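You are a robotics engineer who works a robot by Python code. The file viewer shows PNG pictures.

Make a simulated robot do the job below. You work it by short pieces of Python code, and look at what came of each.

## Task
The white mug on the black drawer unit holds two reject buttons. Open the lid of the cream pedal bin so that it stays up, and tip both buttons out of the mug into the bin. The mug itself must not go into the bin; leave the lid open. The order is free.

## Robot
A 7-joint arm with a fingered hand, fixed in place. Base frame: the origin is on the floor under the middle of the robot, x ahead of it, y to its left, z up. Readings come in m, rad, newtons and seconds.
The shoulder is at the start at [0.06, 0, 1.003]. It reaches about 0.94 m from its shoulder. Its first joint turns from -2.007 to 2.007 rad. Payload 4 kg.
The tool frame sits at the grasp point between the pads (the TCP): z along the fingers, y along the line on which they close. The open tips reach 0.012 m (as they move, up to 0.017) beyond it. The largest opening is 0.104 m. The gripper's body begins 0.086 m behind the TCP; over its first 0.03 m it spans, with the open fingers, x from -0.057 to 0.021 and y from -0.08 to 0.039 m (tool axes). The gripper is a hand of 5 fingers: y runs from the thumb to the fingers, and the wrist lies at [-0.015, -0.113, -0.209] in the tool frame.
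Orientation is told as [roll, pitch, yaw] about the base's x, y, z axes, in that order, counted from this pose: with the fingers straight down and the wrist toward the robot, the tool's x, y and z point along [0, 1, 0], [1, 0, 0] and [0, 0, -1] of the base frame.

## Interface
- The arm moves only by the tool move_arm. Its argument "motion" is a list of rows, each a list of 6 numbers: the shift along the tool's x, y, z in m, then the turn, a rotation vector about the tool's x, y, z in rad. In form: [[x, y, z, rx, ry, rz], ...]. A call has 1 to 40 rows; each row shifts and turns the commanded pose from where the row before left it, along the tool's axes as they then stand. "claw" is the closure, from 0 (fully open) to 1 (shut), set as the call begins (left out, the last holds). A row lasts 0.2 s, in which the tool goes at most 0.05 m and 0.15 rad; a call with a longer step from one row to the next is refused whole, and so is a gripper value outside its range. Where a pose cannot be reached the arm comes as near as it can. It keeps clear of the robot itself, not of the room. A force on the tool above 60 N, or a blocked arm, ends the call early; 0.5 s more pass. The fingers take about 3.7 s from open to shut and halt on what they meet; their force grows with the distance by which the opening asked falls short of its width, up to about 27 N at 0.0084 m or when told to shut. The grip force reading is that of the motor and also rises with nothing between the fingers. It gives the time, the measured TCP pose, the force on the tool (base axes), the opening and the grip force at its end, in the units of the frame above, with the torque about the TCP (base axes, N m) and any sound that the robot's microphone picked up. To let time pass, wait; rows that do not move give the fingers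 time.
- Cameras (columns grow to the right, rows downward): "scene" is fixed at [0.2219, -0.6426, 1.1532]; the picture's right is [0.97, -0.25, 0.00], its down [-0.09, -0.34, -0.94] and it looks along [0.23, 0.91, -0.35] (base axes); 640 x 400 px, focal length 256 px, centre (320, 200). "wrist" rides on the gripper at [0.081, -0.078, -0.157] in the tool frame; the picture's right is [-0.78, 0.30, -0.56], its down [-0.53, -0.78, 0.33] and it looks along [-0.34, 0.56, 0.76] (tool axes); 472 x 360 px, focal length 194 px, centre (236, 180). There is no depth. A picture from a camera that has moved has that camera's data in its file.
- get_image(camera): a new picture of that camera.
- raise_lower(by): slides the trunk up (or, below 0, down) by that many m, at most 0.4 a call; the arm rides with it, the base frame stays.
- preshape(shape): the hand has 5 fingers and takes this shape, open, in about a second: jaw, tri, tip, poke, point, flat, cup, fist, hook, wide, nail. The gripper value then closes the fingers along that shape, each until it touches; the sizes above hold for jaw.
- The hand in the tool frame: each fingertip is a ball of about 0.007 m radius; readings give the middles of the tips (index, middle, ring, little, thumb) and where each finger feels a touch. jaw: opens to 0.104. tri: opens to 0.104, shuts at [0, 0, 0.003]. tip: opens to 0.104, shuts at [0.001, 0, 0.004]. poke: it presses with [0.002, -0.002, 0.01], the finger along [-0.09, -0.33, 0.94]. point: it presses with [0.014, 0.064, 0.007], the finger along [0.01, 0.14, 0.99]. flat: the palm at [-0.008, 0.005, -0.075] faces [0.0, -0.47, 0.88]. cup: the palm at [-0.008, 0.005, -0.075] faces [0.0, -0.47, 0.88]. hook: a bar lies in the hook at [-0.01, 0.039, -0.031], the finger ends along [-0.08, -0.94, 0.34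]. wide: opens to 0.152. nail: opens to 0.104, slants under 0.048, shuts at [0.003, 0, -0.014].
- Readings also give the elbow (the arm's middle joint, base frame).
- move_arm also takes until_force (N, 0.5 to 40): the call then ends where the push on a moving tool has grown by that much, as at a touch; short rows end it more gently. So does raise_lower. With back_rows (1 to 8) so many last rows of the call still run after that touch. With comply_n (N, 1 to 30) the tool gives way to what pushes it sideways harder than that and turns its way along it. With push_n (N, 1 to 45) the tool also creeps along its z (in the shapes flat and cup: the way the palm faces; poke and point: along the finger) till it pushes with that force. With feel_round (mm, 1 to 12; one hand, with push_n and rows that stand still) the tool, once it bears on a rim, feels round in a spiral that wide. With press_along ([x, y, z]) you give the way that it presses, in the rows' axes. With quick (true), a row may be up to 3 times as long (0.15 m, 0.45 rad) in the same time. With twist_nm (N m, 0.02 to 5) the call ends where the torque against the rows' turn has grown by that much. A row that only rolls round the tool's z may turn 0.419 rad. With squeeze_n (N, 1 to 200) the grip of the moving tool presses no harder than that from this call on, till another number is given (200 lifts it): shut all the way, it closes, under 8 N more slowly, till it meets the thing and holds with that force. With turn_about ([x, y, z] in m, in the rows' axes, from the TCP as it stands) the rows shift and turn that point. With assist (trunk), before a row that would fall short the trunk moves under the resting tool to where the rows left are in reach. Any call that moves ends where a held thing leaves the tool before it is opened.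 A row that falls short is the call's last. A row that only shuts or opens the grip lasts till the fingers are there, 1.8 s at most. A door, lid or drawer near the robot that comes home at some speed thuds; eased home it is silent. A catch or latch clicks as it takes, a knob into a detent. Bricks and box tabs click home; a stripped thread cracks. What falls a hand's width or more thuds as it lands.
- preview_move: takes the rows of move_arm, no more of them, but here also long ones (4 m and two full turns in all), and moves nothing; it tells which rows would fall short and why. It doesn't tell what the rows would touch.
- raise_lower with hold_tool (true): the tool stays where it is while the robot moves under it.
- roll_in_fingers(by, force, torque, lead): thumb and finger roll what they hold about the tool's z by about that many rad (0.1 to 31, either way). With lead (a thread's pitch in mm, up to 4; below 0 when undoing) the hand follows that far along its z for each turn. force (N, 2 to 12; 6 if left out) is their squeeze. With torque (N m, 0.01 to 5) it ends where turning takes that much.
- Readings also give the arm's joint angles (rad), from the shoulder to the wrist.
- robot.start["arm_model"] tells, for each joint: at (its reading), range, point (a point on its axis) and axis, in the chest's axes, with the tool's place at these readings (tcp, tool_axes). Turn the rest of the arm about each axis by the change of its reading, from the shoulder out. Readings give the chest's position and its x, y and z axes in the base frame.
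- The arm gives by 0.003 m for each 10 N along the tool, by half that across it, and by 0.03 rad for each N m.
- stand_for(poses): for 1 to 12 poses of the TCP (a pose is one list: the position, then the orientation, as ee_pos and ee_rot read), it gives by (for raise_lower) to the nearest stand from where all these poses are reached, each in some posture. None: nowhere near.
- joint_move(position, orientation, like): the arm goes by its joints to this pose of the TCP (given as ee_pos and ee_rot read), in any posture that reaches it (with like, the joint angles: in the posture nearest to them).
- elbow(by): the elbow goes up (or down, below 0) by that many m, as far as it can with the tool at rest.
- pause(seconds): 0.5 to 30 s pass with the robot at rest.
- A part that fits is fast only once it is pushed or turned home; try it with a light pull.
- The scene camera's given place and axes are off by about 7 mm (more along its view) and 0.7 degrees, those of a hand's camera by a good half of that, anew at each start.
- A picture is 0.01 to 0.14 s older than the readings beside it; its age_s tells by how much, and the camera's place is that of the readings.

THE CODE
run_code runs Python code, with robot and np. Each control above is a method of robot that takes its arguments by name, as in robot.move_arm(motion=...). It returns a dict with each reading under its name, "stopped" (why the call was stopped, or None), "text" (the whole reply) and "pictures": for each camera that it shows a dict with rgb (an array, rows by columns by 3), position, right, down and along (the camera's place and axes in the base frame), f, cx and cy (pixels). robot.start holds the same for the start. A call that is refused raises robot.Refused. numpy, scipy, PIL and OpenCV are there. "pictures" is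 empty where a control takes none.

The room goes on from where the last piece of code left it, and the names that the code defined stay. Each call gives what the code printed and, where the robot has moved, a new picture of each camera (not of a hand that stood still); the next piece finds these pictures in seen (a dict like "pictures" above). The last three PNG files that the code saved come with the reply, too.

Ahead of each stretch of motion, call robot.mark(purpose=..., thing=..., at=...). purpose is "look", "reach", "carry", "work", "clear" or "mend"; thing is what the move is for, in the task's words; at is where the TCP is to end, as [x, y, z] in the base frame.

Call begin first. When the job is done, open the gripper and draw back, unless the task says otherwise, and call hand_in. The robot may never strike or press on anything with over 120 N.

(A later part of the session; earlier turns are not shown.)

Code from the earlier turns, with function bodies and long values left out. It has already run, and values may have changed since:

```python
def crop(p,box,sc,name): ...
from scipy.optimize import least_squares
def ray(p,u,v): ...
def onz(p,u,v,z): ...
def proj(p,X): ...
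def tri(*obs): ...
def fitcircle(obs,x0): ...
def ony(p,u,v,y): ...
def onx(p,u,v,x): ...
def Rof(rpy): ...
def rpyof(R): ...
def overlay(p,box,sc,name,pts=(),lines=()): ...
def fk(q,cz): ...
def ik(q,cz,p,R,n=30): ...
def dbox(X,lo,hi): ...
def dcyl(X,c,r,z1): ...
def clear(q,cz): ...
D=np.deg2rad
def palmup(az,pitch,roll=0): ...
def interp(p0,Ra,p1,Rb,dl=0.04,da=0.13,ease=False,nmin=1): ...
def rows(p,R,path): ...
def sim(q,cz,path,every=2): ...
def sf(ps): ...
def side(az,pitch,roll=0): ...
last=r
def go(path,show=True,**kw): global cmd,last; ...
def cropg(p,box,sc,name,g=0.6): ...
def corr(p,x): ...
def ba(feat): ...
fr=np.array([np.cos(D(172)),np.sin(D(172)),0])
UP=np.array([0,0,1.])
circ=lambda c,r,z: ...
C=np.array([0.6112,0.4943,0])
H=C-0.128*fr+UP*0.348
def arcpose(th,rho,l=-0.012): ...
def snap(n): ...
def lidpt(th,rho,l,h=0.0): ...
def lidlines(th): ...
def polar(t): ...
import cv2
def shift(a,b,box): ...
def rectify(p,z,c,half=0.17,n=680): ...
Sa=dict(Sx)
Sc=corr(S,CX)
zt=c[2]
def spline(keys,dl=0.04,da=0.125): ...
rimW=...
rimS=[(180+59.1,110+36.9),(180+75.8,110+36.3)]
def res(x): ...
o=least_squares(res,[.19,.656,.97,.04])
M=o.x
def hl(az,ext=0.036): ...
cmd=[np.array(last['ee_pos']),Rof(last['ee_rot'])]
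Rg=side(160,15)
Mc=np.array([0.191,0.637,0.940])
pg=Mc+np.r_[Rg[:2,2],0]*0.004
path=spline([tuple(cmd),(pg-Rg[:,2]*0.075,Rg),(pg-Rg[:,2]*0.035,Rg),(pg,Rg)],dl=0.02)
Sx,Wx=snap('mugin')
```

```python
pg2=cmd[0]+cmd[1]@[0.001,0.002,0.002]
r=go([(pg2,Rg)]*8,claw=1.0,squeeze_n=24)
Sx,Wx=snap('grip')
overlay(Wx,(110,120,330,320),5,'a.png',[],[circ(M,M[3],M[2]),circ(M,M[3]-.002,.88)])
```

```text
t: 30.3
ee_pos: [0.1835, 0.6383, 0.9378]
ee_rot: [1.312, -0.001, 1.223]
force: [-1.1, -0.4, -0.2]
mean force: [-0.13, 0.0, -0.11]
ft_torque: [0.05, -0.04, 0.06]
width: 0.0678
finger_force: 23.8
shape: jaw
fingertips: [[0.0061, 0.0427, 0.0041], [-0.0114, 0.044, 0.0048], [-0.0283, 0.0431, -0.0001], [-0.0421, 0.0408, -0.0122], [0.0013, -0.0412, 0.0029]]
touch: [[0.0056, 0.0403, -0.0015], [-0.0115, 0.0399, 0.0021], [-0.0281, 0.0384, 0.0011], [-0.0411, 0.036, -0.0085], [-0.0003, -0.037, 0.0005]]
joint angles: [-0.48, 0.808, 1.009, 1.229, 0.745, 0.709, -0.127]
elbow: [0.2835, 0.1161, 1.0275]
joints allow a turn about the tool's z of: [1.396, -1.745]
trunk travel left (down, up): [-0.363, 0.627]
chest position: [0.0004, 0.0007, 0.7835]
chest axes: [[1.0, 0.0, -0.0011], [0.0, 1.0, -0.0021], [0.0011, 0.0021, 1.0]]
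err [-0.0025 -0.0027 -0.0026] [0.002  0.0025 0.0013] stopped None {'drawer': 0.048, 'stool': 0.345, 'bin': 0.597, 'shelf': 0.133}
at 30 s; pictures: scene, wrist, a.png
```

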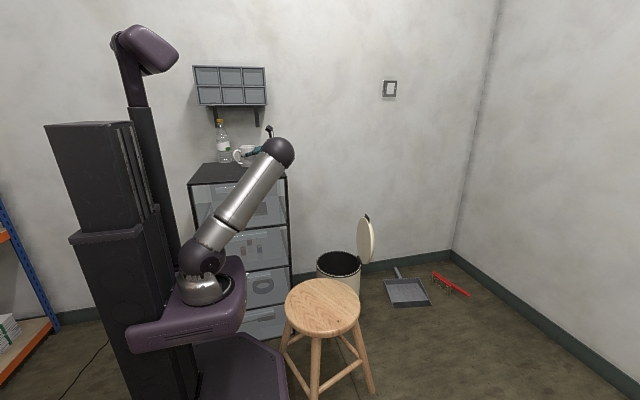

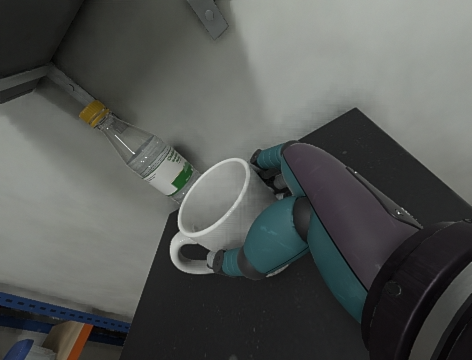

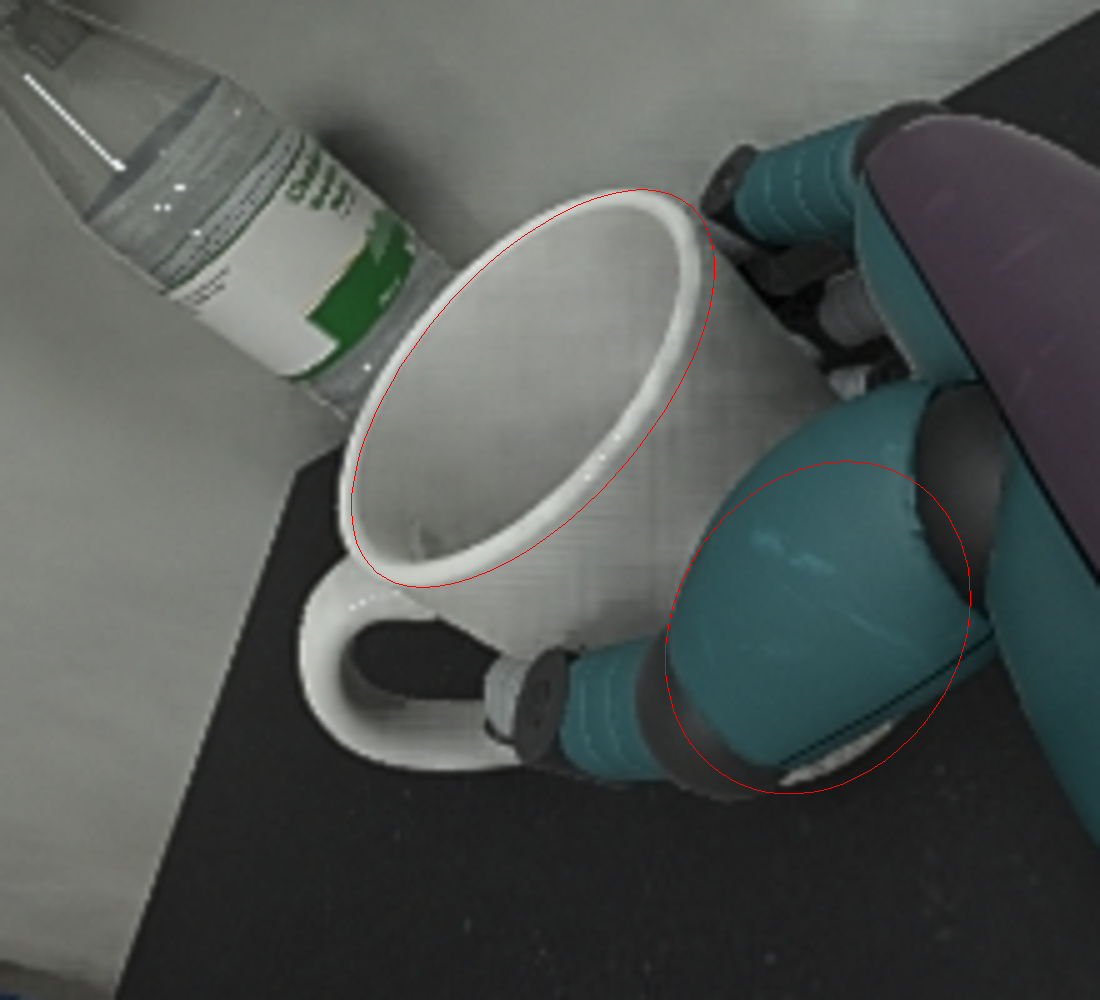

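```python
PG=np.array(last['ee_pos']);RGm=Rof(last['ee_rot']);cmdG=[cmd[0].copy(),cmd[1].copy()];qG=last['joint angles']
rimT=RGm.T@(np.array([0.188,0.638,0.975])-PG);axT=RGm.T@UP;print(rimT,axT)
e1=np.cross(axT,[0,1,0]);e1/=np.linalg.norm(e1);e2=np.cross(axT,e1)
hd=RGm.T@np.array([np.cos(D(207)),np.sin(D(207)),0])
mugT=np.array([rimT-axT*h+0.04*(e1*np.cos(a)+e2*np.sin(a)) for h in (0,.05,.095) for a in np.linspace(0,6.28,16)]+[rimT-axT*h+hd*r_ for h,r_ in ((.012,.06),(.035,.08),(.07,.065))])
handT=np.array([[x,y,z] for x in (-.058,.024) for y,z in ((.062,-.03),(.05,.01),(.045,-.08),(0,-.129),(-.06,-.129))])
def clear2(p,R):
    X=p+np.vstack([mugT,handT,[[.081,-.078,-.157]]])@R.T;rad=np.r_[np.zeros(len(X)-1),0.025]
    d=X-(H+UP*.128+fr*0.004);n=d@fr;rr=np.linalg.norm(d-np.outer(n,fr),axis=1)
    lid=(np.hypot(n,np.maximum(rr-.132,0))-rad).min()
    rim=(np.hypot(np.hypot(X[:,0]-C[0],X[:,1]-C[1])-.122,X[:,2]-.348)-rad).min()
    return dict(lid=round(lid,3),rim=round(rim,3),dr=round((dbox(X,[-.05,.38,0],[.35,.8,.88])-rad).min(),3),mugz=round(X[:len(mugT),2].min(),3),tilt=round(np.rad2deg(np.arccos((R@axT)[2]))))
def lipT(R):
    dn=R.T@-UP;dn-=axT*(dn@axT);return rimT+0.039*dn/np.linalg.norm(dn)
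AZ=78
def pour(roll):
    R=side(AZ,np.interp(roll,[0,60,140],[15,14,7]),roll)
    lip=np.array([np.interp(roll,[60,100,140],[.605,.603,.592]),0.492,np.interp(roll,[60,90,115,140],[.44,.402,.385,.382])])
    return lip-R@lipT(R),R
keys=[tuple(cmd),(cmd[0]+[0.003,-0.001,0.03],Rg),(np.array([0.30,0.605,0.995]),side(140,15)),(np.array([0.47,0.555,0.96]),side(110,15)),(np.array([0.565,0.51,0.80]),side(88,15)),(np.array([0.59,0.495,0.66]),side(AZ+2,15,12)),pour(60)]
carry=spline(keys,dl=0.035,da=0.11)
tip1=[pour(a) for a in np.arange(65,141,5)]
q=np.array(qG)
for i,(p,R) in enumerate(carry+tip1):
    q,e=ik(q,.784,p,R)
    if i%2==0 or i==len(carry+tip1)-1: print(i,np.round(p,3),np.round(q,2),round(e,3),{k:float(v) for k,v in {**clear(q,.784),**clear2(p,R)}.items()})
print(len(carry))
print(robot.preview_move(motion=rows(*cmd,carry[1::2]+tip1))['text'])
```

```text
[ 0.0349  0.0013 -0.0137] [ 0.9667  0.001  -0.2559]
0 [0.186 0.641 0.951] [-0.5   0.8   0.99  1.19  0.73  0.73 -0.09] 0.0 {'drawer': 0.058, 'stool': 0.345, 'bin': 0.605, 'shelf': 0.125, 'lid': 0.537, 'rim': 0.61, 'dr': 0.012, 'mugz': 0.893, 'tilt': 0.0}
2 [0.213 0.632 0.992] [-0.45  0.7   0.97  1.2   0.75  0.69  0.  ] 0.0 {'drawer': 0.099, 'stool': 0.345, 'bin': 0.64, 'shelf': 0.128, 'lid': 0.544, 'rim': 0.64, 'dr': 0.054, 'mugz': 0.934, 'tilt': 0.0}
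4 [0.277 0.612 0.997] [-0.33  0.65  0.97  1.26  0.8   0.61  0.  ] 0.0 {'drawer': 0.103, 'stool': 0.345, 'bin': 0.632, 'shelf': 0.156, 'lid': 0.505, 'rim': 0.62, 'dr': 0.058, 'mugz': 0.939, 'tilt': 0.0}
6 [0.342 0.593 0.992] [-0.24  0.63  0.95  1.29  0.83  0.53 -0.01] 0.0 {'drawer': 0.107, 'stool': 0.345, 'bin': 0.621, 'shelf': 0.194, 'lid': 0.464, 'rim': 0.599, 'dr': 0.054, 'mugz': 0.934, 'tilt': 0.0}
8 [0.407 0.574 0.985] [-0.17  0.61  0.93  1.32  0.87  0.41 -0.01] 0.0 {'drawer': 0.118, 'stool': 0.345, 'bin': 0.609, 'shelf': 0.235, 'lid': 0.419, 'rim': 0.581, 'dr': 0.051, 'mugz': 0.927, 'tilt': 0.0}
10 [0.467 0.556 0.962] [-0.11  0.63  0.95  1.38  0.93  0.2  -0.07] 0.0 {'drawer': 0.119, 'stool': 0.345, 'bin': 0.585, 'shelf': 0.267, 'lid': 0.366, 'rim': 0.555, 'dr': 0.077, 'mugz': 0.904, 'tilt': 0.0}
12 [0.513 0.538 0.916] [ 0.02  0.81  1.16  1.45  0.93 -0.05 -0.24] 0.0 {'drawer': 0.103, 'stool': 0.345, 'bin': 0.538, 'shelf': 0.3, 'lid': 0.302, 'rim': 0.51, 'dr': 0.103, 'mugz': 0.858, 'tilt': 0.0}
14 [0.544 0.522 0.858] [ 0.09  1.07  1.36  1.52  0.7  -0.34 -0.28] 0.0 {'drawer': 0.088, 'stool': 0.345, 'bin': 0.48, 'shelf': 0.334, 'lid': 0.237, 'rim': 0.452, 'dr': 0.133, 'mugz': 0.8, 'tilt': 0.0}
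16 [0.566 0.509 0.795] [ 0.1   1.27  1.41  1.57  0.46 -0.54 -0.21] 0.0 {'drawer': 0.081, 'stool': 0.332, 'bin': 0.418, 'shelf': 0.37, 'lid': 0.175, 'rim': 0.391, 'dr': 0.113, 'mugz': 0.737, 'tilt': 0.0}
18 [0.582 0.5   0.73 ] [ 0.09  1.41  1.39  1.57  0.38 -0.64 -0.14] 0.0 {'drawer': 0.082, 'stool': 0.282, 'bin': 0.356, 'shelf': 0.414, 'lid': 0.12, 'rim': 0.331, 'dr': 0.125, 'mugz': 0.668, 'tilt': 6.0}
20 [0.59  0.495 0.662] [ 0.07  1.54  1.37  1.55  0.31 -0.73 -0.06] 0.0 {'drawer': 0.074, 'stool': 0.227, 'bin': 0.294, 'shelf': 0.457, 'lid': 0.098, 'rim': 0.263, 'dr': 0.134, 'mugz': 0.598, 'tilt': 11.0}
22 [0.589 0.495 0.604] [ 0.05  1.63  1.36  1.5   0.39 -0.73 -0.01] 0.0 {'drawer': 0.073, 'stool': 0.188, 'bin': 0.245, 'shelf': 0.501, 'lid': 0.081, 'rim': 0.2, 'dr': 0.138, 'mugz': 0.535, 'tilt': 23.0}
24 [0.582 0.5   0.551] [ 0.02  1.71  1.36  1.44  0.5  -0.71  0.04] 0.0 {'drawer': 0.07, 'stool': 0.157, 'bin': 0.201, 'shelf': 0.543, 'lid': 0.091, 'rim': 0.147, 'dr': 0.127, 'mugz': 0.48, 'tilt': 35.0}
26 [0.571 0.507 0.501] [-0.02  1.79  1.36  1.37  0.62 -0.69  0.07] 0.0 {'drawer': 0.067, 'stool': 0.133, 'bin': 0.161, 'shelf': 0.569, 'lid': 0.109, 'rim': 0.098, 'dr': 0.115, 'mugz': 0.433, 'tilt': 46.0}
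28 [0.56  0.514 0.461] [-0.05  1.85  1.37  1.3   0.74 -0.66  0.07] 0.0 {'drawer': 0.066, 'stool': 0.117, 'bin': 0.127, 'shelf': 0.588, 'lid': 0.125, 'rim': 0.056, 'dr': 0.106, 'mugz': 0.396, 'tilt': 56.0}
30 [0.559 0.515 0.452] [-0.06  1.86  1.38  1.26  0.88 -0.63  0.04] 0.0 {'drawer': 0.076, 'stool': 0.115, 'bin': 0.121, 'shelf': 0.592, 'lid': 0.126, 'rim': 0.045, 'dr': 0.108, 'mugz': 0.39, 'tilt': 63.0}
32 [0.563 0.515 0.448] [-0.06  1.87  1.42  1.2   1.13 -0.61 -0.07] 0.0 {'drawer': 0.097, 'stool': 0.117, 'bin': 0.12, 'shelf': 0.598, 'lid': 0.104, 'rim': 0.041, 'dr': 0.119, 'mugz': 0.392, 'tilt': 73.0}
34 [0.568 0.514 0.442] [-0.06  1.9   1.48  1.13  1.37 -0.63 -0.22] 0.0 {'drawer': 0.121, 'stool': 0.114, 'bin': 0.117, 'shelf': 0.609, 'lid': 0.082, 'rim': 0.039, 'dr': 0.132, 'mugz': 0.395, 'tilt': 82.0}
36 [0.574 0.513 0.439] [-0.07  1.94  1.57  1.04  1.57 -0.69 -0.35] 0.0 {'drawer': 0.143, 'stool': 0.108, 'bin': 0.115, 'shelf': 0.624, 'lid': 0.063, 'rim': 0.044, 'dr': 0.141, 'mugz': 0.398, 'tilt': 92.0}
38 [0.579 0.51  0.438] [-0.08  1.98  1.66  0.94  1.73 -0.78 -0.44] 0.0 {'drawer': 0.164, 'stool': 0.102, 'bin': 0.113, 'shelf': 0.641, 'lid': 0.046, 'rim': 0.052, 'dr': 0.145, 'mugz': 0.391, 'tilt': 102.0}
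40 [0.584 0.507 0.435] [-0.11  2.01  1.75  0.83  1.86 -0.88 -0.51] 0.0 {'drawer': 0.177, 'stool': 0.093, 'bin': 0.108, 'shelf': 0.663, 'lid': 0.035, 'rim': 0.061, 'dr': 0.147, 'mugz': 0.384, 'tilt': 111.0}
42 [0.589 0.503 0.436] [-0.15  2.03  1.84  0.71  1.99 -0.98 -0.54] 0.0 {'drawer': 0.19, 'stool': 0.086, 'bin': 0.105, 'shelf': 0.681, 'lid': 0.028, 'rim': 0.06, 'dr': 0.15, 'mugz': 0.383, 'tilt': 121.0}
44 [0.593 0.498 0.436] [-0.2   2.03  1.92  0.56  2.1  -1.1  -0.57] 0.0 {'drawer': 0.202, 'stool': 0.077, 'bin': 0.095, 'shelf': 0.685, 'lid': 0.027, 'rim': 0.058, 'dr': 0.154, 'mugz': 0.382, 'tilt': 130.0}
45 [0.595 0.495 0.435] [-0.23  2.03  1.95  0.47  2.15 -1.16 -0.58] 0.0 {'drawer': 0.205, 'stool': 0.073, 'bin': 0.088, 'shelf': 0.685, 'lid': 0.029, 'rim': 0.057, 'dr': 0.156, 'mugz': 0.382, 'tilt': 135.0}
30
every row is in reach
fingertips at the last pose, as now bent (base frame): [[0.566, 0.5, 0.401], [0.555, 0.503, 0.414], [0.545, 0.503, 0.428], [0.535, 0.495, 0.441], [0.627, 0.493, 0.459]]
at 30 s; pictures: scene, wrist
```

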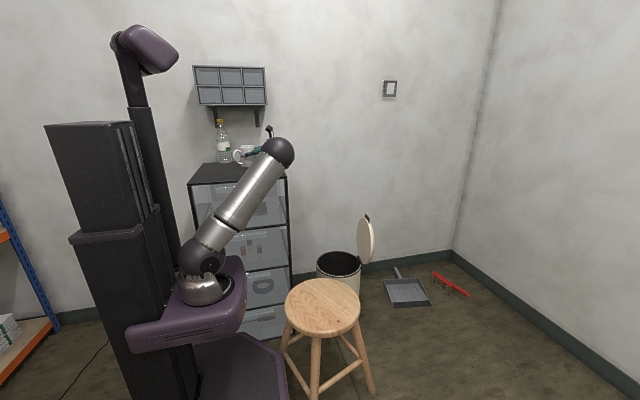

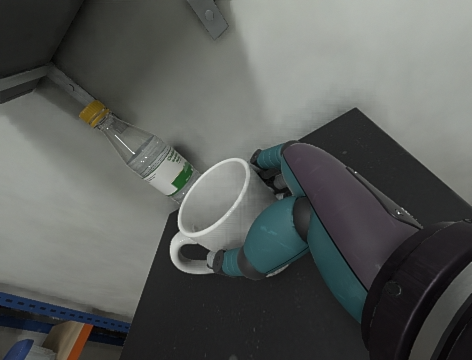

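```python
def pour(roll):
    R=side(np.interp(roll,[60,90,140],[88,79,68]),np.interp(roll,[0,60,140],[15,14,7]),roll)
    lip=np.array([np.interp(roll,[60,100,140],[.605,.598,.588]),np.interp(roll,[60,140],[.49,.486]),np.interp(roll,[60,90,115,140],[.44,.402,.385,.382])])
    return lip-R@lipT(R),R
keys=[tuple(cmd),(cmd[0]+[0.003,-0.001,0.03],Rg),(np.array([0.30,0.605,0.995]),side(145,15)),(np.array([0.47,0.555,0.96]),side(125,15)),(np.array([0.555,0.52,0.80]),side(110,15)),(np.array([0.575,0.51,0.66]),side(102,15,14)),pour(60)]
carry=spline(keys,dl=0.035,da=0.11)
tip1=[pour(a) for a in np.arange(65,141,5)]
def sim2(q,path,every=2):
    q=np.array(q)
    for i,(p,R) in enumerate(path):
        q,e=ik(q,.784,p,R)
        if i%every==0 or i==len(path)-1: print(i,np.round(p,3),np.round(q,2),round(e,3),' '.join(f'{k}={float(v)}' for k,v in {**clear(q,.784),**clear2(p,R)}.items()))
    return q
sim2(qG,carry+tip1)
print(len(carry))
print(robot.preview_move(motion=rows(*cmd,carry[1::2]+tip1))['text'])
```

```text
0 [0.186 0.641 0.951] [-0.5   0.8   0.99  1.19  0.73  0.73 -0.09] 0.0 drawer=0.058 stool=0.345 bin=0.605 shelf=0.125 lid=0.537 rim=0.61 dr=0.012 mugz=0.893 tilt=0.0
2 [0.216 0.631 0.993] [-0.46  0.71  0.96  1.17  0.74  0.73  0.01] 0.0 drawer=0.1 stool=0.345 bin=0.639 shelf=0.127 lid=0.542 rim=0.639 dr=0.055 mugz=0.935 tilt=0.0
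4 [0.281 0.611 0.996] [-0.35  0.69  0.95  1.19  0.77  0.7   0.01] 0.0 drawer=0.104 stool=0.345 bin=0.63 shelf=0.155 lid=0.5 rim=0.619 dr=0.058 mugz=0.938 tilt=0.0
6 [0.346 0.591 0.992] [-0.27  0.7   0.93  1.18  0.78  0.69 -0.  ] 0.0 drawer=0.113 stool=0.345 bin=0.618 shelf=0.197 lid=0.458 rim=0.598 dr=0.054 mugz=0.934 tilt=0.0
8 [0.411 0.573 0.985] [-0.22  0.71  0.89  1.16  0.78  0.66 -0.  ] 0.0 drawer=0.133 stool=0.345 bin=0.607 shelf=0.244 lid=0.414 rim=0.581 dr=0.053 mugz=0.927 tilt=0.0
10 [0.471 0.555 0.959] [-0.15  0.75  0.88  1.18  0.81  0.56 -0.05] 0.0 drawer=0.147 stool=0.345 bin=0.581 shelf=0.291 lid=0.362 rim=0.553 dr=0.076 mugz=0.901 tilt=0.0
12 [0.513 0.539 0.909] [-0.08  0.84  0.93  1.24  0.86  0.44 -0.19] 0.0 drawer=0.148 stool=0.345 bin=0.531 shelf=0.331 lid=0.296 rim=0.503 dr=0.094 mugz=0.851 tilt=0.0
14 [0.541 0.527 0.848] [-0.    0.98  1.04  1.31  0.91  0.28 -0.4 ] 0.0 drawer=0.148 stool=0.345 bin=0.47 shelf=0.368 lid=0.228 rim=0.442 dr=0.118 mugz=0.79 tilt=0.0
16 [0.559 0.518 0.783] [ 0.07  1.19  1.19  1.37  0.92  0.09 -0.61] 0.0 drawer=0.151 stool=0.331 bin=0.406 shelf=0.406 lid=0.163 rim=0.379 dr=0.139 mugz=0.724 tilt=2.0
18 [0.57  0.513 0.716] [ 0.1   1.37  1.28  1.39  0.9  -0.08 -0.67] 0.0 drawer=0.149 stool=0.274 bin=0.344 shelf=0.445 lid=0.113 rim=0.314 dr=0.154 mugz=0.653 tilt=8.0
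20 [0.575 0.51  0.649] [ 0.1   1.55  1.36  1.4   0.82 -0.24 -0.65] 0.0 drawer=0.139 stool=0.221 bin=0.284 shelf=0.484 lid=0.105 rim=0.248 dr=0.165 mugz=0.583 tilt=15.0
22 [0.575 0.508 0.593] [ 0.09  1.66  1.37  1.39  0.83 -0.35 -0.57] 0.0 drawer=0.128 stool=0.18 bin=0.235 shelf=0.524 lid=0.09 rim=0.194 dr=0.165 mugz=0.524 tilt=26.0
24 [0.57  0.506 0.544] [ 0.07  1.75  1.38  1.36  0.87 -0.43 -0.48] 0.0 drawer=0.117 stool=0.148 bin=0.193 shelf=0.562 lid=0.097 rim=0.144 dr=0.148 mugz=0.473 tilt=37.0
26 [0.563 0.505 0.498] [ 0.04  1.81  1.38  1.32  0.94 -0.5  -0.4 ] 0.0 drawer=0.108 stool=0.122 bin=0.156 shelf=0.595 lid=0.109 rim=0.095 dr=0.133 mugz=0.429 tilt=48.0
28 [0.556 0.504 0.46 ] [ 0.01  1.86  1.39  1.28  1.01 -0.55 -0.34] 0.0 drawer=0.102 stool=0.105 bin=0.126 shelf=0.609 lid=0.12 rim=0.055 dr=0.122 mugz=0.395 tilt=56.0
30 [0.555 0.506 0.452] [-0.    1.88  1.41  1.25  1.11 -0.58 -0.32] 0.0 drawer=0.104 stool=0.106 bin=0.121 shelf=0.609 lid=0.11 rim=0.044 dr=0.12 mugz=0.39 tilt=63.0
32 [0.559 0.508 0.448] [-0.02  1.9   1.46  1.19  1.25 -0.62 -0.32] 0.0 drawer=0.113 stool=0.111 bin=0.12 shelf=0.608 lid=0.094 rim=0.039 dr=0.125 mugz=0.392 tilt=73.0
34 [0.564 0.509 0.442] [-0.04  1.93  1.52  1.13  1.39 -0.66 -0.31] 0.0 drawer=0.127 stool=0.111 bin=0.117 shelf=0.614 lid=0.08 rim=0.038 dr=0.132 mugz=0.395 tilt=82.0
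36 [0.569 0.509 0.439] [-0.05  1.96  1.58  1.07  1.52 -0.71 -0.32] 0.0 drawer=0.141 stool=0.106 bin=0.115 shelf=0.624 lid=0.067 rim=0.042 dr=0.136 mugz=0.398 tilt=92.0
38 [0.575 0.507 0.438] [-0.06  2.    1.66  1.    1.65 -0.76 -0.34] 0.0 drawer=0.155 stool=0.1 bin=0.113 shelf=0.638 lid=0.058 rim=0.051 dr=0.139 mugz=0.391 tilt=102.0
40 [0.58  0.503 0.435] [-0.06  2.03  1.73  0.94  1.76 -0.8  -0.35] 0.0 drawer=0.165 stool=0.09 bin=0.108 shelf=0.657 lid=0.053 rim=0.058 dr=0.139 mugz=0.384 tilt=111.0
42 [0.586 0.498 0.436] [-0.07  2.07  1.8   0.88  1.87 -0.85 -0.34] 0.0 drawer=0.173 stool=0.08 bin=0.105 shelf=0.676 lid=0.054 rim=0.056 dr=0.141 mugz=0.383 tilt=121.0
44 [0.59  0.492 0.436] [-0.07  2.1   1.87  0.83  1.96 -0.89 -0.33] 0.0 drawer=0.181 stool=0.067 bin=0.099 shelf=0.685 lid=0.062 rim=0.054 dr=0.144 mugz=0.382 tilt=130.0
45 [0.592 0.488 0.435] [-0.07  2.12  1.9   0.81  2.01 -0.91 -0.33] 0.0 drawer=0.184 stool=0.059 bin=0.093 shelf=0.685 lid=0.068 rim=0.053 dr=0.146 mugz=0.382 tilt=135.0
30
every row is in reach
fingertips at the last pose, as now bent (base frame): [[0.564, 0.498, 0.401], [0.554, 0.504, 0.414], [0.544, 0.505, 0.428], [0.533, 0.498, 0.441], [0.623, 0.481, 0.459]]
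at 30 s; pictures: scene, wrist
```

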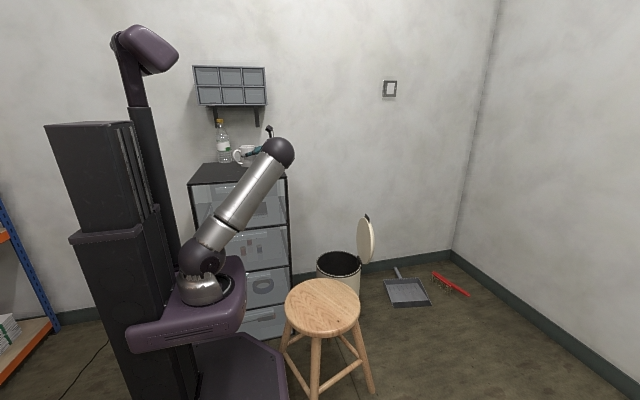

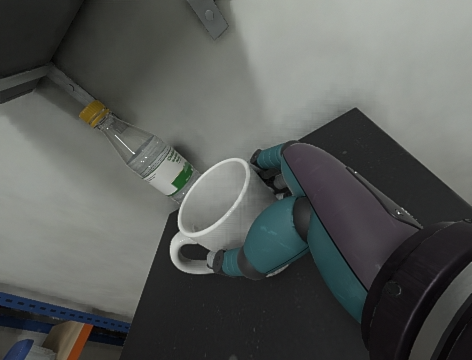

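```python
robot.mark(purpose="carry",thing="white mug",at=[float(a) for a in pour(60)[0]])
p=cmd[0].copy()
r=go([(p+[0,0,.006],Rg),(p+[0,0,.02],Rg),(p+[0.004,-.001,.036],Rg)])
Sx,Wx=snap('lift')
def mugline():
    p=np.array(last['ee_pos']);R=Rof(last['ee_rot']);return [[p+R@(rimT+0.039*(e1*np.cos(a)+e2*np.sin(a))) for a in np.linspace(0,6.29,50)]]
overlay(Wx,(110,120,330,320),4,'a.png',[],mugline())
```

```text
t: 31.6
ee_pos: [0.1886, 0.6382, 0.9749]
ee_rot: [1.312, 0.0, 1.223]
force: [-0.1, 0.2, -2.0]
ft_torque: [0.01, 0.0, 0.01]
width: 0.0677
finger_force: 23.7
shape: jaw
fingertips: [[0.0061, 0.0427, 0.0041], [-0.0114, 0.044, 0.0048], [-0.0283, 0.0431, -0.0001], [-0.0426, 0.0408, -0.0122], [0.0001, -0.0411, 0.0025]]
touch: [[0.0061, 0.0397, -0.0017], [-0.0126, 0.0395, 0.0019], [-0.0274, 0.0392, 0.0013], -, [-0.0001, -0.0372, 0.0002]]
joint angles: [-0.501, 0.761, 0.983, 1.155, 0.723, 0.768, -0.031]
elbow: [0.2707, 0.1163, 1.0371]
joints allow a turn about the tool's z of: [1.222, -1.571]
trunk travel left (down, up): [-0.363, 0.627]
chest position: [0.0006, 0.0009, 0.7834]
chest axes: [[1.0, 0.0, -0.0012], [0.0, 1.0, -0.0024], [0.0012, 0.0024, 1.0]]
err [-0.0014 -0.0018 -0.0015] [0.001  0.0028 0.0013] stopped None {'drawer': 0.086, 'stool': 0.345, 'bin': 0.631, 'shelf': 0.122}
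at 32 s; pictures: scene, wrist, a.png
```

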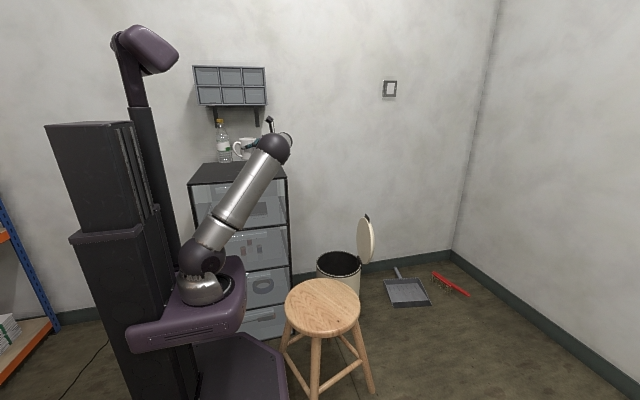

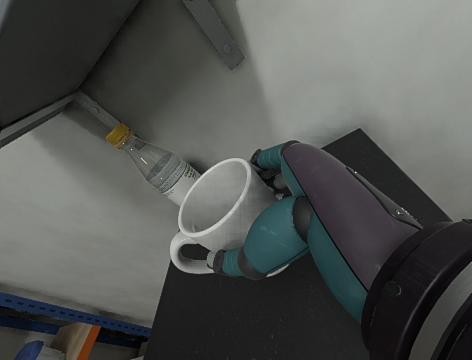

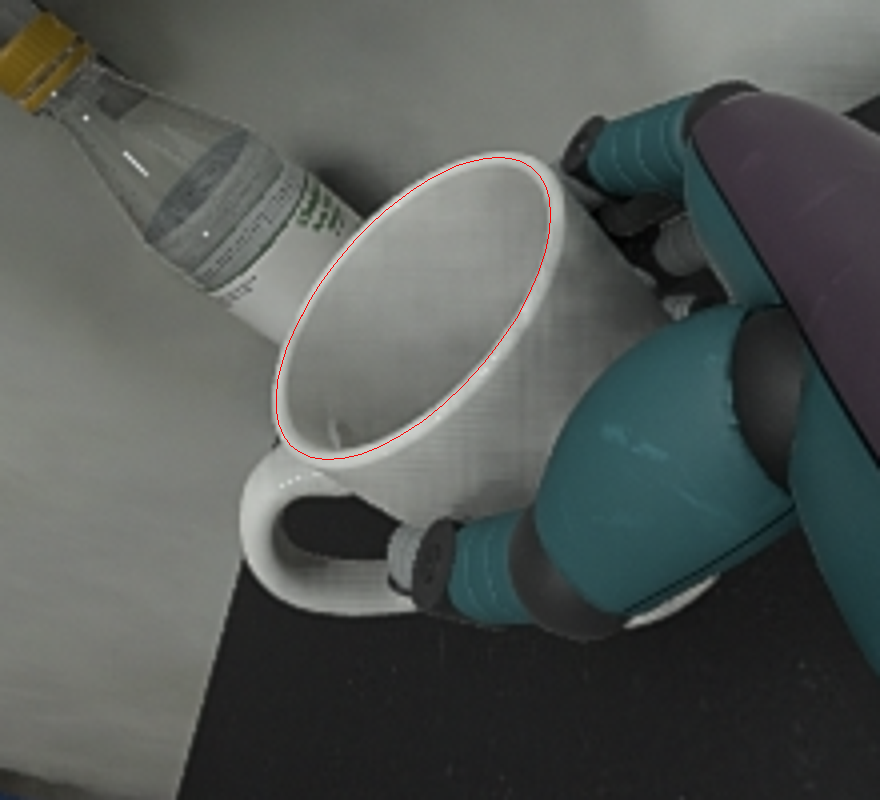

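```python
keys2=[tuple(cmd)]+keys[2:]
carry=spline(keys2,dl=0.035,da=0.11)
print(robot.preview_move(motion=rows(*cmd,carry))['text'])
r=go(carry)
Sx,Wx=snap('over')
overlay(Wx,(0,0,472,360),2,'a.png',[],mugline())
overlay(Sx,(170,190,410,320),5,'b.png',[],mugline()+[circ(C,.125,.345)])
print(robot.preview_move(motion=rows(*cmd,tip1))['text'])
sim2(last['joint angles'],tip1,3)
```

```text
every row is in reach
fingertips at the last pose, as now bent (base frame): [[0.58, 0.497, 0.418], [0.566, 0.496, 0.409], [0.55, 0.49, 0.403], [0.536, 0.478, 0.4], [0.533, 0.515, 0.486]]
t: 38.0
ee_pos: [0.5527, 0.5024, 0.451]
ee_rot: [1.103, 0.999, -0.432]
force: [0.0, -1.1, -3.3]
ft_torque: [-0.01, -0.07, -0.01]
width: 0.0672
finger_force: 23.6
shape: jaw
fingertips: [[0.0061, 0.0427, 0.0041], [-0.0114, 0.044, 0.0048], [-0.0267, 0.044, 0.0002], [-0.0426, 0.0408, -0.0122], [0.0001, -0.0411, 0.0025]]
touch: [[0.0064, 0.04, -0.0019], [-0.0119, 0.0399, 0.0013], [-0.027, 0.0386, -0.0005], -, [0.0, -0.037, 0.0003]]
joint angles: [0.016, 1.862, 1.372, 1.283, 1.026, -0.541, -0.319]
elbow: [0.3955, -0.0029, 0.6857]
joints allow a turn about the tool's z of: [1.571, -0.349]
trunk travel left (down, up): [-0.363, 0.627]
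chest position: [0.0014, 0.0005, 0.7841]
chest axes: [[1.0, 0.0, -0.0021], [0.0, 1.0, -0.0016], [0.0021, 0.0016, 1.0]]
err [-0.0015 -0.0019 -0.0029] [-0.0021  0.0022  0.0041] stopped None {'drawer': 0.101, 'stool': 0.1, 'bin': 0.122, 'shelf': 0.612}
every row is in reach
fingertips at the last pose, as now bent (base frame): [[0.564, 0.498, 0.401], [0.554, 0.504, 0.414], [0.544, 0.505, 0.426], [0.532, 0.499, 0.442], [0.623, 0.481, 0.46]]
0 [0.555 0.506 0.452] [-0.    1.87  1.39  1.25  1.11 -0.57 -0.31] 0.0 drawer=0.104 stool=0.106 bin=0.121 shelf=0.609 lid=0.11 rim=0.044 dr=0.12 mugz=0.39 tilt=63.0
3 [0.561 0.509 0.445] [-0.03  1.9   1.47  1.17  1.34 -0.63 -0.31] 0.0 drawer=0.12 stool=0.112 bin=0.119 shelf=0.611 lid=0.087 rim=0.038 dr=0.128 mugz=0.393 tilt=77.0
6 [0.569 0.509 0.439] [-0.05  1.95  1.57  1.07  1.54 -0.7  -0.32] 0.0 drawer=0.141 stool=0.107 bin=0.115 shelf=0.624 lid=0.067 rim=0.042 dr=0.136 mugz=0.398 tilt=92.0
9 [0.578 0.505 0.436] [-0.06  2.01  1.68  0.97  1.72 -0.77 -0.35] 0.0 drawer=0.16 stool=0.096 bin=0.111 shelf=0.647 lid=0.055 rim=0.056 dr=0.138 mugz=0.387 tilt=107.0
12 [0.586 0.498 0.436] [-0.06  2.06  1.79  0.88  1.88 -0.84 -0.35] 0.0 drawer=0.173 stool=0.081 bin=0.105 shelf=0.676 lid=0.054 rim=0.056 dr=0.141 mugz=0.383 tilt=121.0
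15 [0.592 0.488 0.435] [-0.06  2.12  1.89  0.81  2.03 -0.91 -0.33] 0.0 drawer=0.184 stool=0.059 bin=0.093 shelf=0.685 lid=0.068 rim=0.053 dr=0.146 mugz=0.382 tilt=135.0
at 38 s; pictures: scene, wrist, a.png, b.png
```

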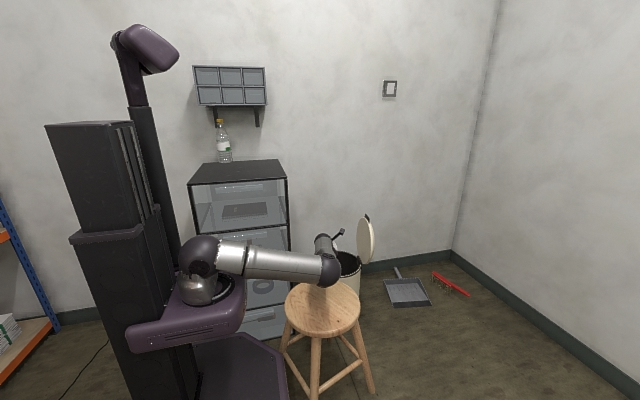

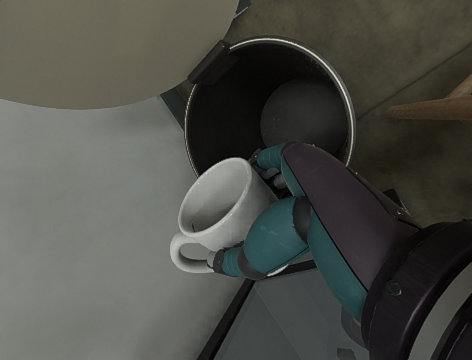

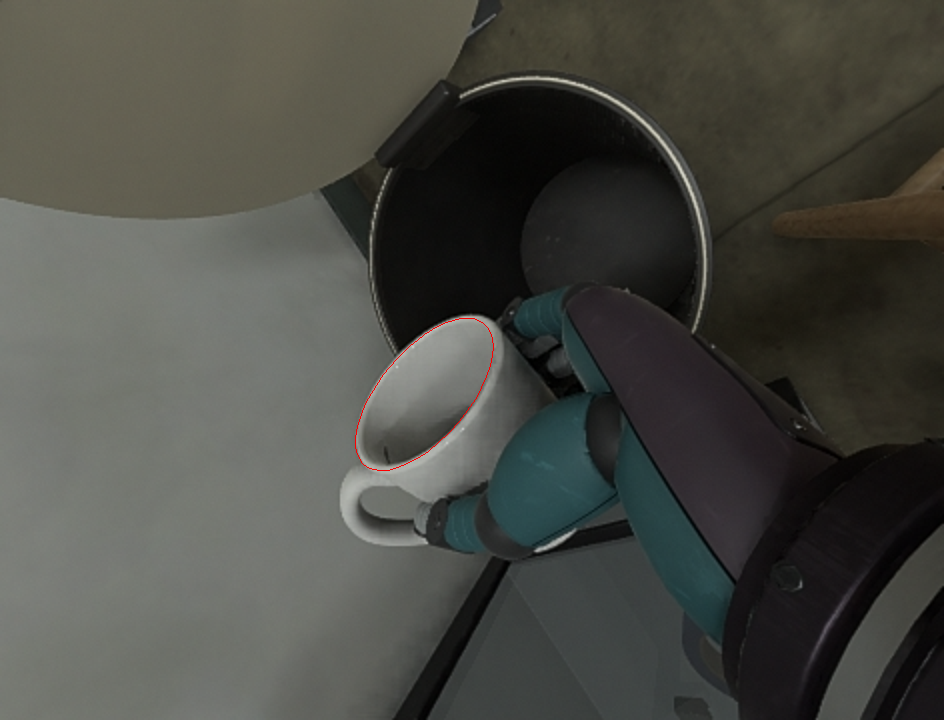

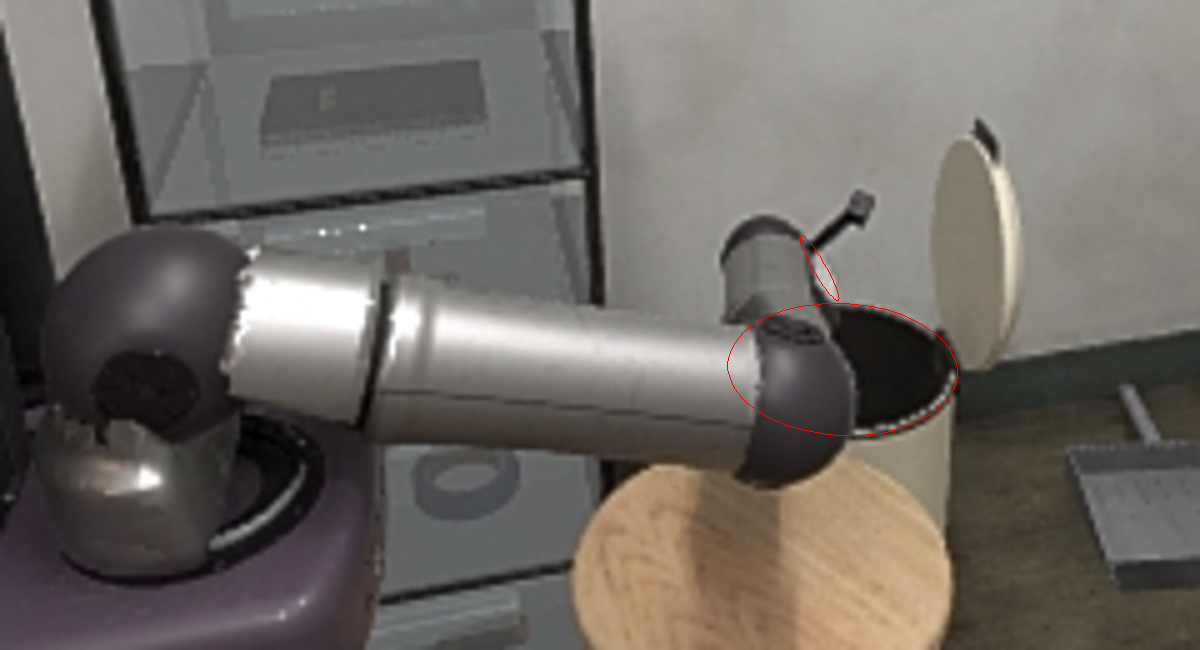

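```python
robot.mark(purpose="work",thing="two reject buttons in the white mug",at=[float(a) for a in tip1[-1][0]])
r=go(tip1+[tip1[-1]]*3)
Sx,Wx=snap('tipped')
cropg(Wx,(0,0,472,360),2,'a.png',0.6)
overlay(Sx,(170,190,410,320),5,'b.png',[],mugline()+[circ(C,.125,.345)])
```

```text
t: 42.0
ee_pos: [0.5921, 0.487, 0.4343]
ee_rot: [-1.413, 0.691, 2.86]
force: [-0.1, 0.3, -2.7]
mean force: [-0.07, 0.26, -2.82]
ft_torque: [0.01, -0.01, 0.0]
width: 0.0667
finger_force: 24.1
shape: jaw
fingertips: [[0.0061, 0.0427, 0.0041], [-0.0095, 0.0453, 0.004], [-0.028, 0.0442, 0.0011], [-0.0426, 0.0408, -0.0122], [0.0008, -0.0412, 0.0029]]
touch: [[0.0073, 0.0402, -0.0013], [-0.0115, 0.04, 0.0025], [-0.0268, 0.0393, 0.001], -, [0.0015, -0.0357, 0.0012]]
joint angles: [-0.03, 2.004, 1.604, 0.827, 2.353, -0.812, -0.419]
elbow: [0.3771, 0.0083, 0.6325]
joints allow a turn about the tool's z of: [0.0, -0.873]
trunk travel left (down, up): [-0.363, 0.627]
chest position: [0.0008, 0.0013, 0.7839]
chest axes: [[1.0, 0.0, -0.0022], [0.0, 1.0, -0.0016], [0.0022, 0.0016, 1.0]]
heard: thud, thud
err [ 0.0003 -0.0014 -0.001 ] [0.0011 0.0006 0.0012] stopped None {'drawer': 0.183, 'stool': 0.067, 'bin': 0.095, 'shelf': 0.685}
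at 42 s; pictures: scene, wrist, a.png, b.png
```

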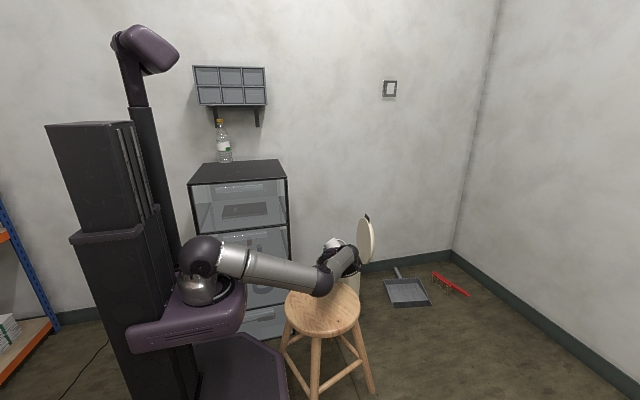

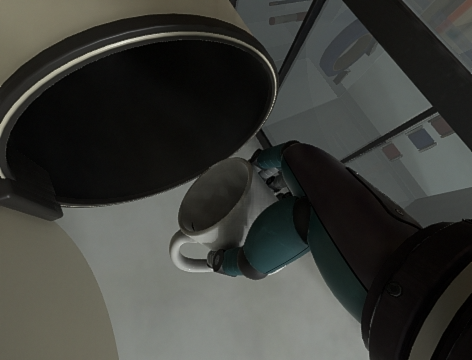

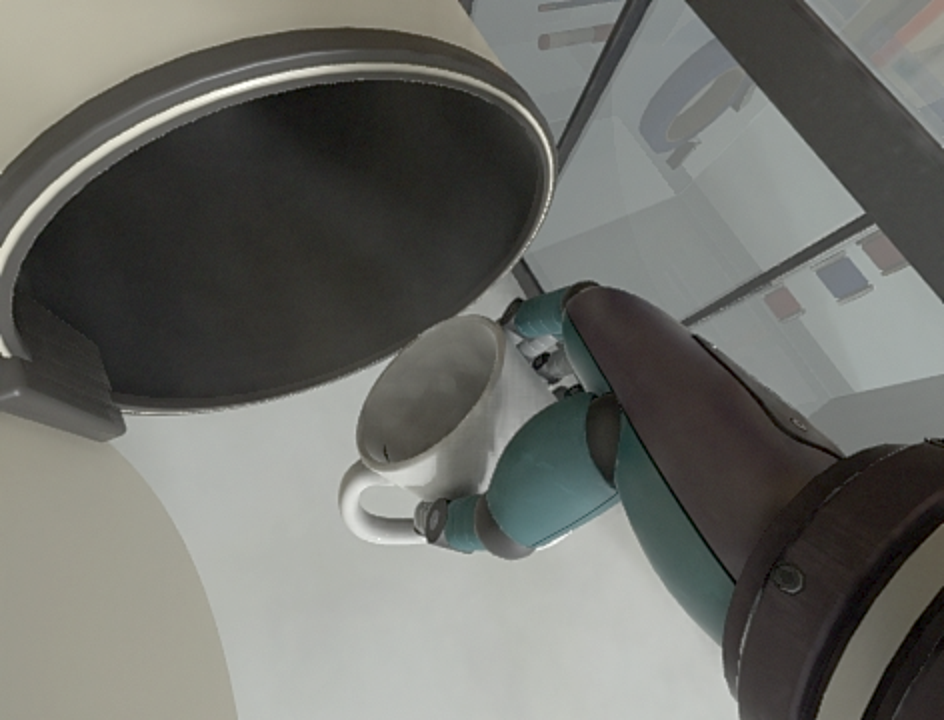

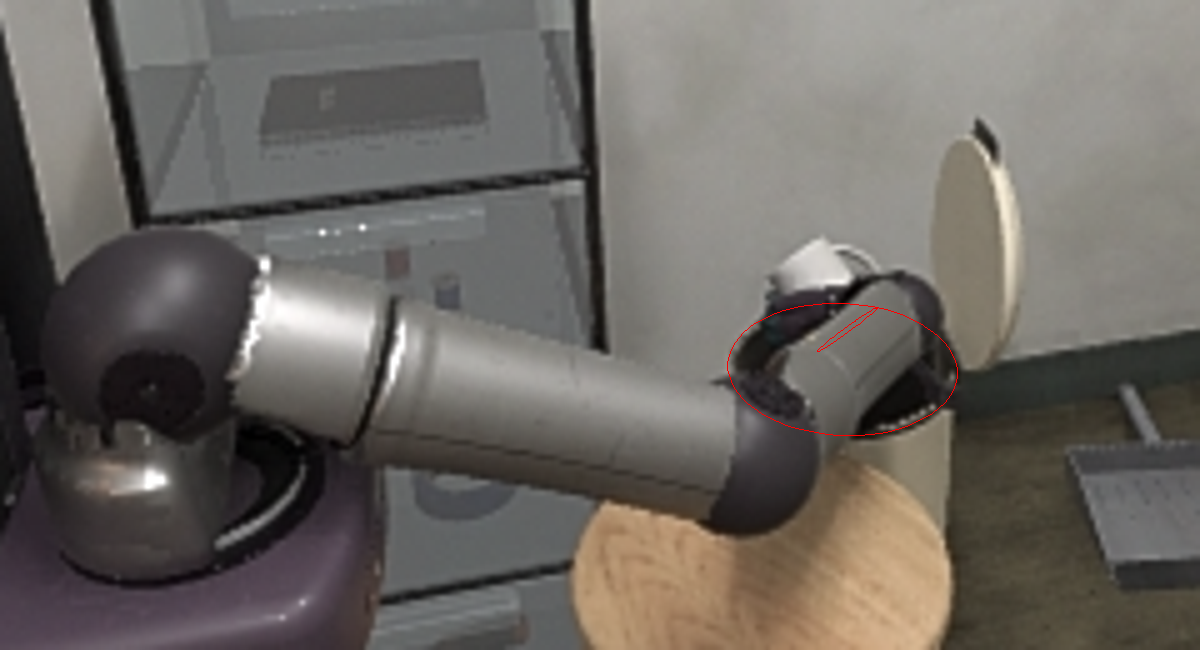

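```python
mask=np.zeros((360,472),np.uint8)
cv2.fillPoly(mask,[np.array([(168,245),(178,205),(200,172),(235,154),(255,148),(290,139),(320,147),(420,222),(472,215),(472,360),(360,360),(312,262),(255,282),(185,275)])],1)
g=np.linspace(-.11,.11,23);FX=np.array([[C[0]+a,C[1]+b,.02] for a in g for b in g if a*a+b*b<.11**2])
def vis(p,R):
    Rl=Rof(last['ee_rot']);pl=np.array(last['ee_pos']);T=R@Rl.T
    c=dict(Wx,position=p+T@(Wx['position']-pl),right=T@Wx['right'],down=T@Wx['down'],along=T@Wx['along'])
    X=FX+(c['position']-FX)*((.345-.02)/(c['position'][2]-.02));ok=np.hypot(X[:,0]-C[0],X[:,1]-C[1])<.114
    uv=proj(c,FX).astype(int);ins=(uv[:,0]>=0)&(uv[:,0]<472)&(uv[:,1]>=0)&(uv[:,1]<360)
    return (ok&ins&(mask[uv[:,1].clip(0,359),uv[:,0].clip(0,471)]==0)).mean()
for i,(p,R) in enumerate(carry): print(i,np.round(p,3),round(vis(p,R),2))
```

```text
0 [0.199 0.637 0.978] 0.0
1 [0.222 0.63  0.983] 0.0
2 [0.253 0.619 0.989] 0.0
3 [0.285 0.609 0.994] 0.0
4 [0.318 0.6   0.996] 0.0
5 [0.35  0.59  0.996] 0.0
6 [0.383 0.581 0.993] 0.0
7 [0.415 0.572 0.986] 0.0
8 [0.445 0.563 0.975] 0.0
9 [0.473 0.554 0.958] 0.0
10 [0.497 0.546 0.934] 0.0
11 [0.515 0.538 0.907] 0.0
12 [0.53  0.532 0.877] 0.0
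13 [0.542 0.526 0.846] 0.0
14 [0.552 0.522 0.814] 0.0
15 [0.559 0.518 0.781] 0.0
16 [0.565 0.515 0.748] 0.0
17 [0.57  0.513 0.714] 0.0
18 [0.574 0.511 0.681] 0.0
19 [0.575 0.51  0.648] 0.0
20 [0.576 0.508 0.619] 0.0
21 [0.575 0.507 0.593] 0.04
22 [0.573 0.507 0.567] 0.15
23 [0.57  0.506 0.543] 0.27
24 [0.567 0.506 0.52 ] 0.39
25 [0.563 0.505 0.497] 0.52
26 [0.559 0.505 0.476] 0.65
27 [0.556 0.504 0.46 ] 0.74
28 [0.554 0.504 0.454] 0.77
at 42 s; pictures: none, as the robot has not moved
```

```python
robot.mark(purpose="carry",thing="white mug",at=[float(a) for a in PG])
best=max([(vis(np.array([x,y,z]),side(az,14,ro)),x,y,z,az,ro) for x in (.555,.565) for y in (.505,.52) for z in (.46,.47) for az in (84,88) for ro in (55,60,65)]);print(best)
pv=(np.array(best[1:4]),side(best[4],14,best[5]))
path=spline([tuple(cmd)]+[(pour(a)[0]+[0,0,dz],pour(a)[1]) for a,dz in ((115,.005),(90,.012))]+[pv],dl=0.03,da=0.13)
sim2(last['joint angles'],path)
print(robot.preview_move(motion=rows(*cmd,path))['text'])
assert min(clear2(*a)['lid'] for a in path)>0.04
r=go(path)
Sx,Wx=snap('look')
cropg(Wx,(180,10,380,210),5,'a.png',0.6)
```

```text
(np.float64(0.9410187667560321), 0.555, 0.52, 0.47, 88, 65)
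0 [0.591 0.49  0.436] [-0.04  1.99  1.59  0.82  2.34 -0.8  -0.42] 0.0 drawer=0.182 stool=0.07 bin=0.095 shelf=0.685 lid=0.065 rim=0.053 dr=0.145 mugz=0.382 tilt=133.0
2 [0.586 0.498 0.437] [-0.05  1.94  1.51  0.88  2.23 -0.73 -0.44] 0.0 drawer=0.174 stool=0.088 bin=0.106 shelf=0.677 lid=0.055 rim=0.056 dr=0.141 mugz=0.384 tilt=122.0
4 [0.579 0.504 0.441] [-0.06  1.86  1.4   0.97  2.1  -0.64 -0.42] 0.0 drawer=0.162 stool=0.107 bin=0.114 shelf=0.648 lid=0.054 rim=0.063 dr=0.138 mugz=0.391 tilt=108.0
6 [0.571 0.508 0.447] [-0.07  1.77  1.28  1.07  1.95 -0.53 -0.38] 0.0 drawer=0.146 stool=0.117 bin=0.122 shelf=0.623 lid=0.065 rim=0.053 dr=0.137 mugz=0.404 tilt=95.0
8 [0.564 0.511 0.455] [-0.09  1.67  1.15  1.15  1.79 -0.43 -0.33] 0.0 drawer=0.127 stool=0.121 bin=0.129 shelf=0.604 lid=0.081 rim=0.05 dr=0.133 mugz=0.407 tilt=82.0
10 [0.558 0.517 0.465] [-0.13  1.59  1.04  1.2   1.61 -0.33 -0.28] 0.0 drawer=0.111 stool=0.126 bin=0.136 shelf=0.591 lid=0.099 rim=0.056 dr=0.125 mugz=0.407 tilt=69.0
12 [0.555 0.52  0.47 ] [-0.15  1.54  0.98  1.22  1.49 -0.29 -0.21] 0.0 drawer=0.103 stool=0.128 bin=0.14 shelf=0.583 lid=0.11 rim=0.061 dr=0.123 mugz=0.408 tilt=63.0
every row is in reach
fingertips at the last pose, as now bent (base frame): [[0.578, 0.513, 0.433], [0.564, 0.511, 0.424], [0.547, 0.507, 0.418], [0.532, 0.494, 0.418], [0.538, 0.531, 0.505]]
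t: 45.0
ee_pos: [0.5538, 0.5183, 0.4685]
ee_rot: [1.034, 1.075, -0.517]
force: [-0.9, 0.0, -2.8]
ft_torque: [-0.01, -0.06, 0.01]
width: 0.0667
finger_force: 24.5
shape: jaw
fingertips: [[0.0061, 0.0427, 0.0041], [-0.0114, 0.0456, 0.004], [-0.0268, 0.0442, -0.0003], [-0.0426, 0.0408, -0.0122], [-0.0001, -0.0411, 0.0032]]
touch: [[0.0062, 0.0403, -0.0022], [-0.0114, 0.0404, 0.0017], [-0.0271, 0.0393, 0.0012], -, [0.0004, -0.0365, -0.0003]]
joint angles: [-0.136, 1.552, 1.004, 1.236, 1.45, -0.304, -0.195]
elbow: [0.4074, 0.0462, 0.792]
joints allow a turn about the tool's z of: [1.571, 0.0]
trunk travel left (down, up): [-0.363, 0.627]
chest position: [0.0007, 0.0015, 0.7839]
chest axes: [[1.0, 0.0, -0.0021], [0.0, 1.0, -0.0018], [0.0021, 0.0018, 1.0]]
err [-0.0012 -0.0017 -0.0015] [-0.0014  0.0013 -0.0002] stopped None {'drawer': 0.103, 'stool': 0.128, 'bin': 0.142, 'shelf': 0.584}
at 45 s; pictures: scene, wrist, a.png
```

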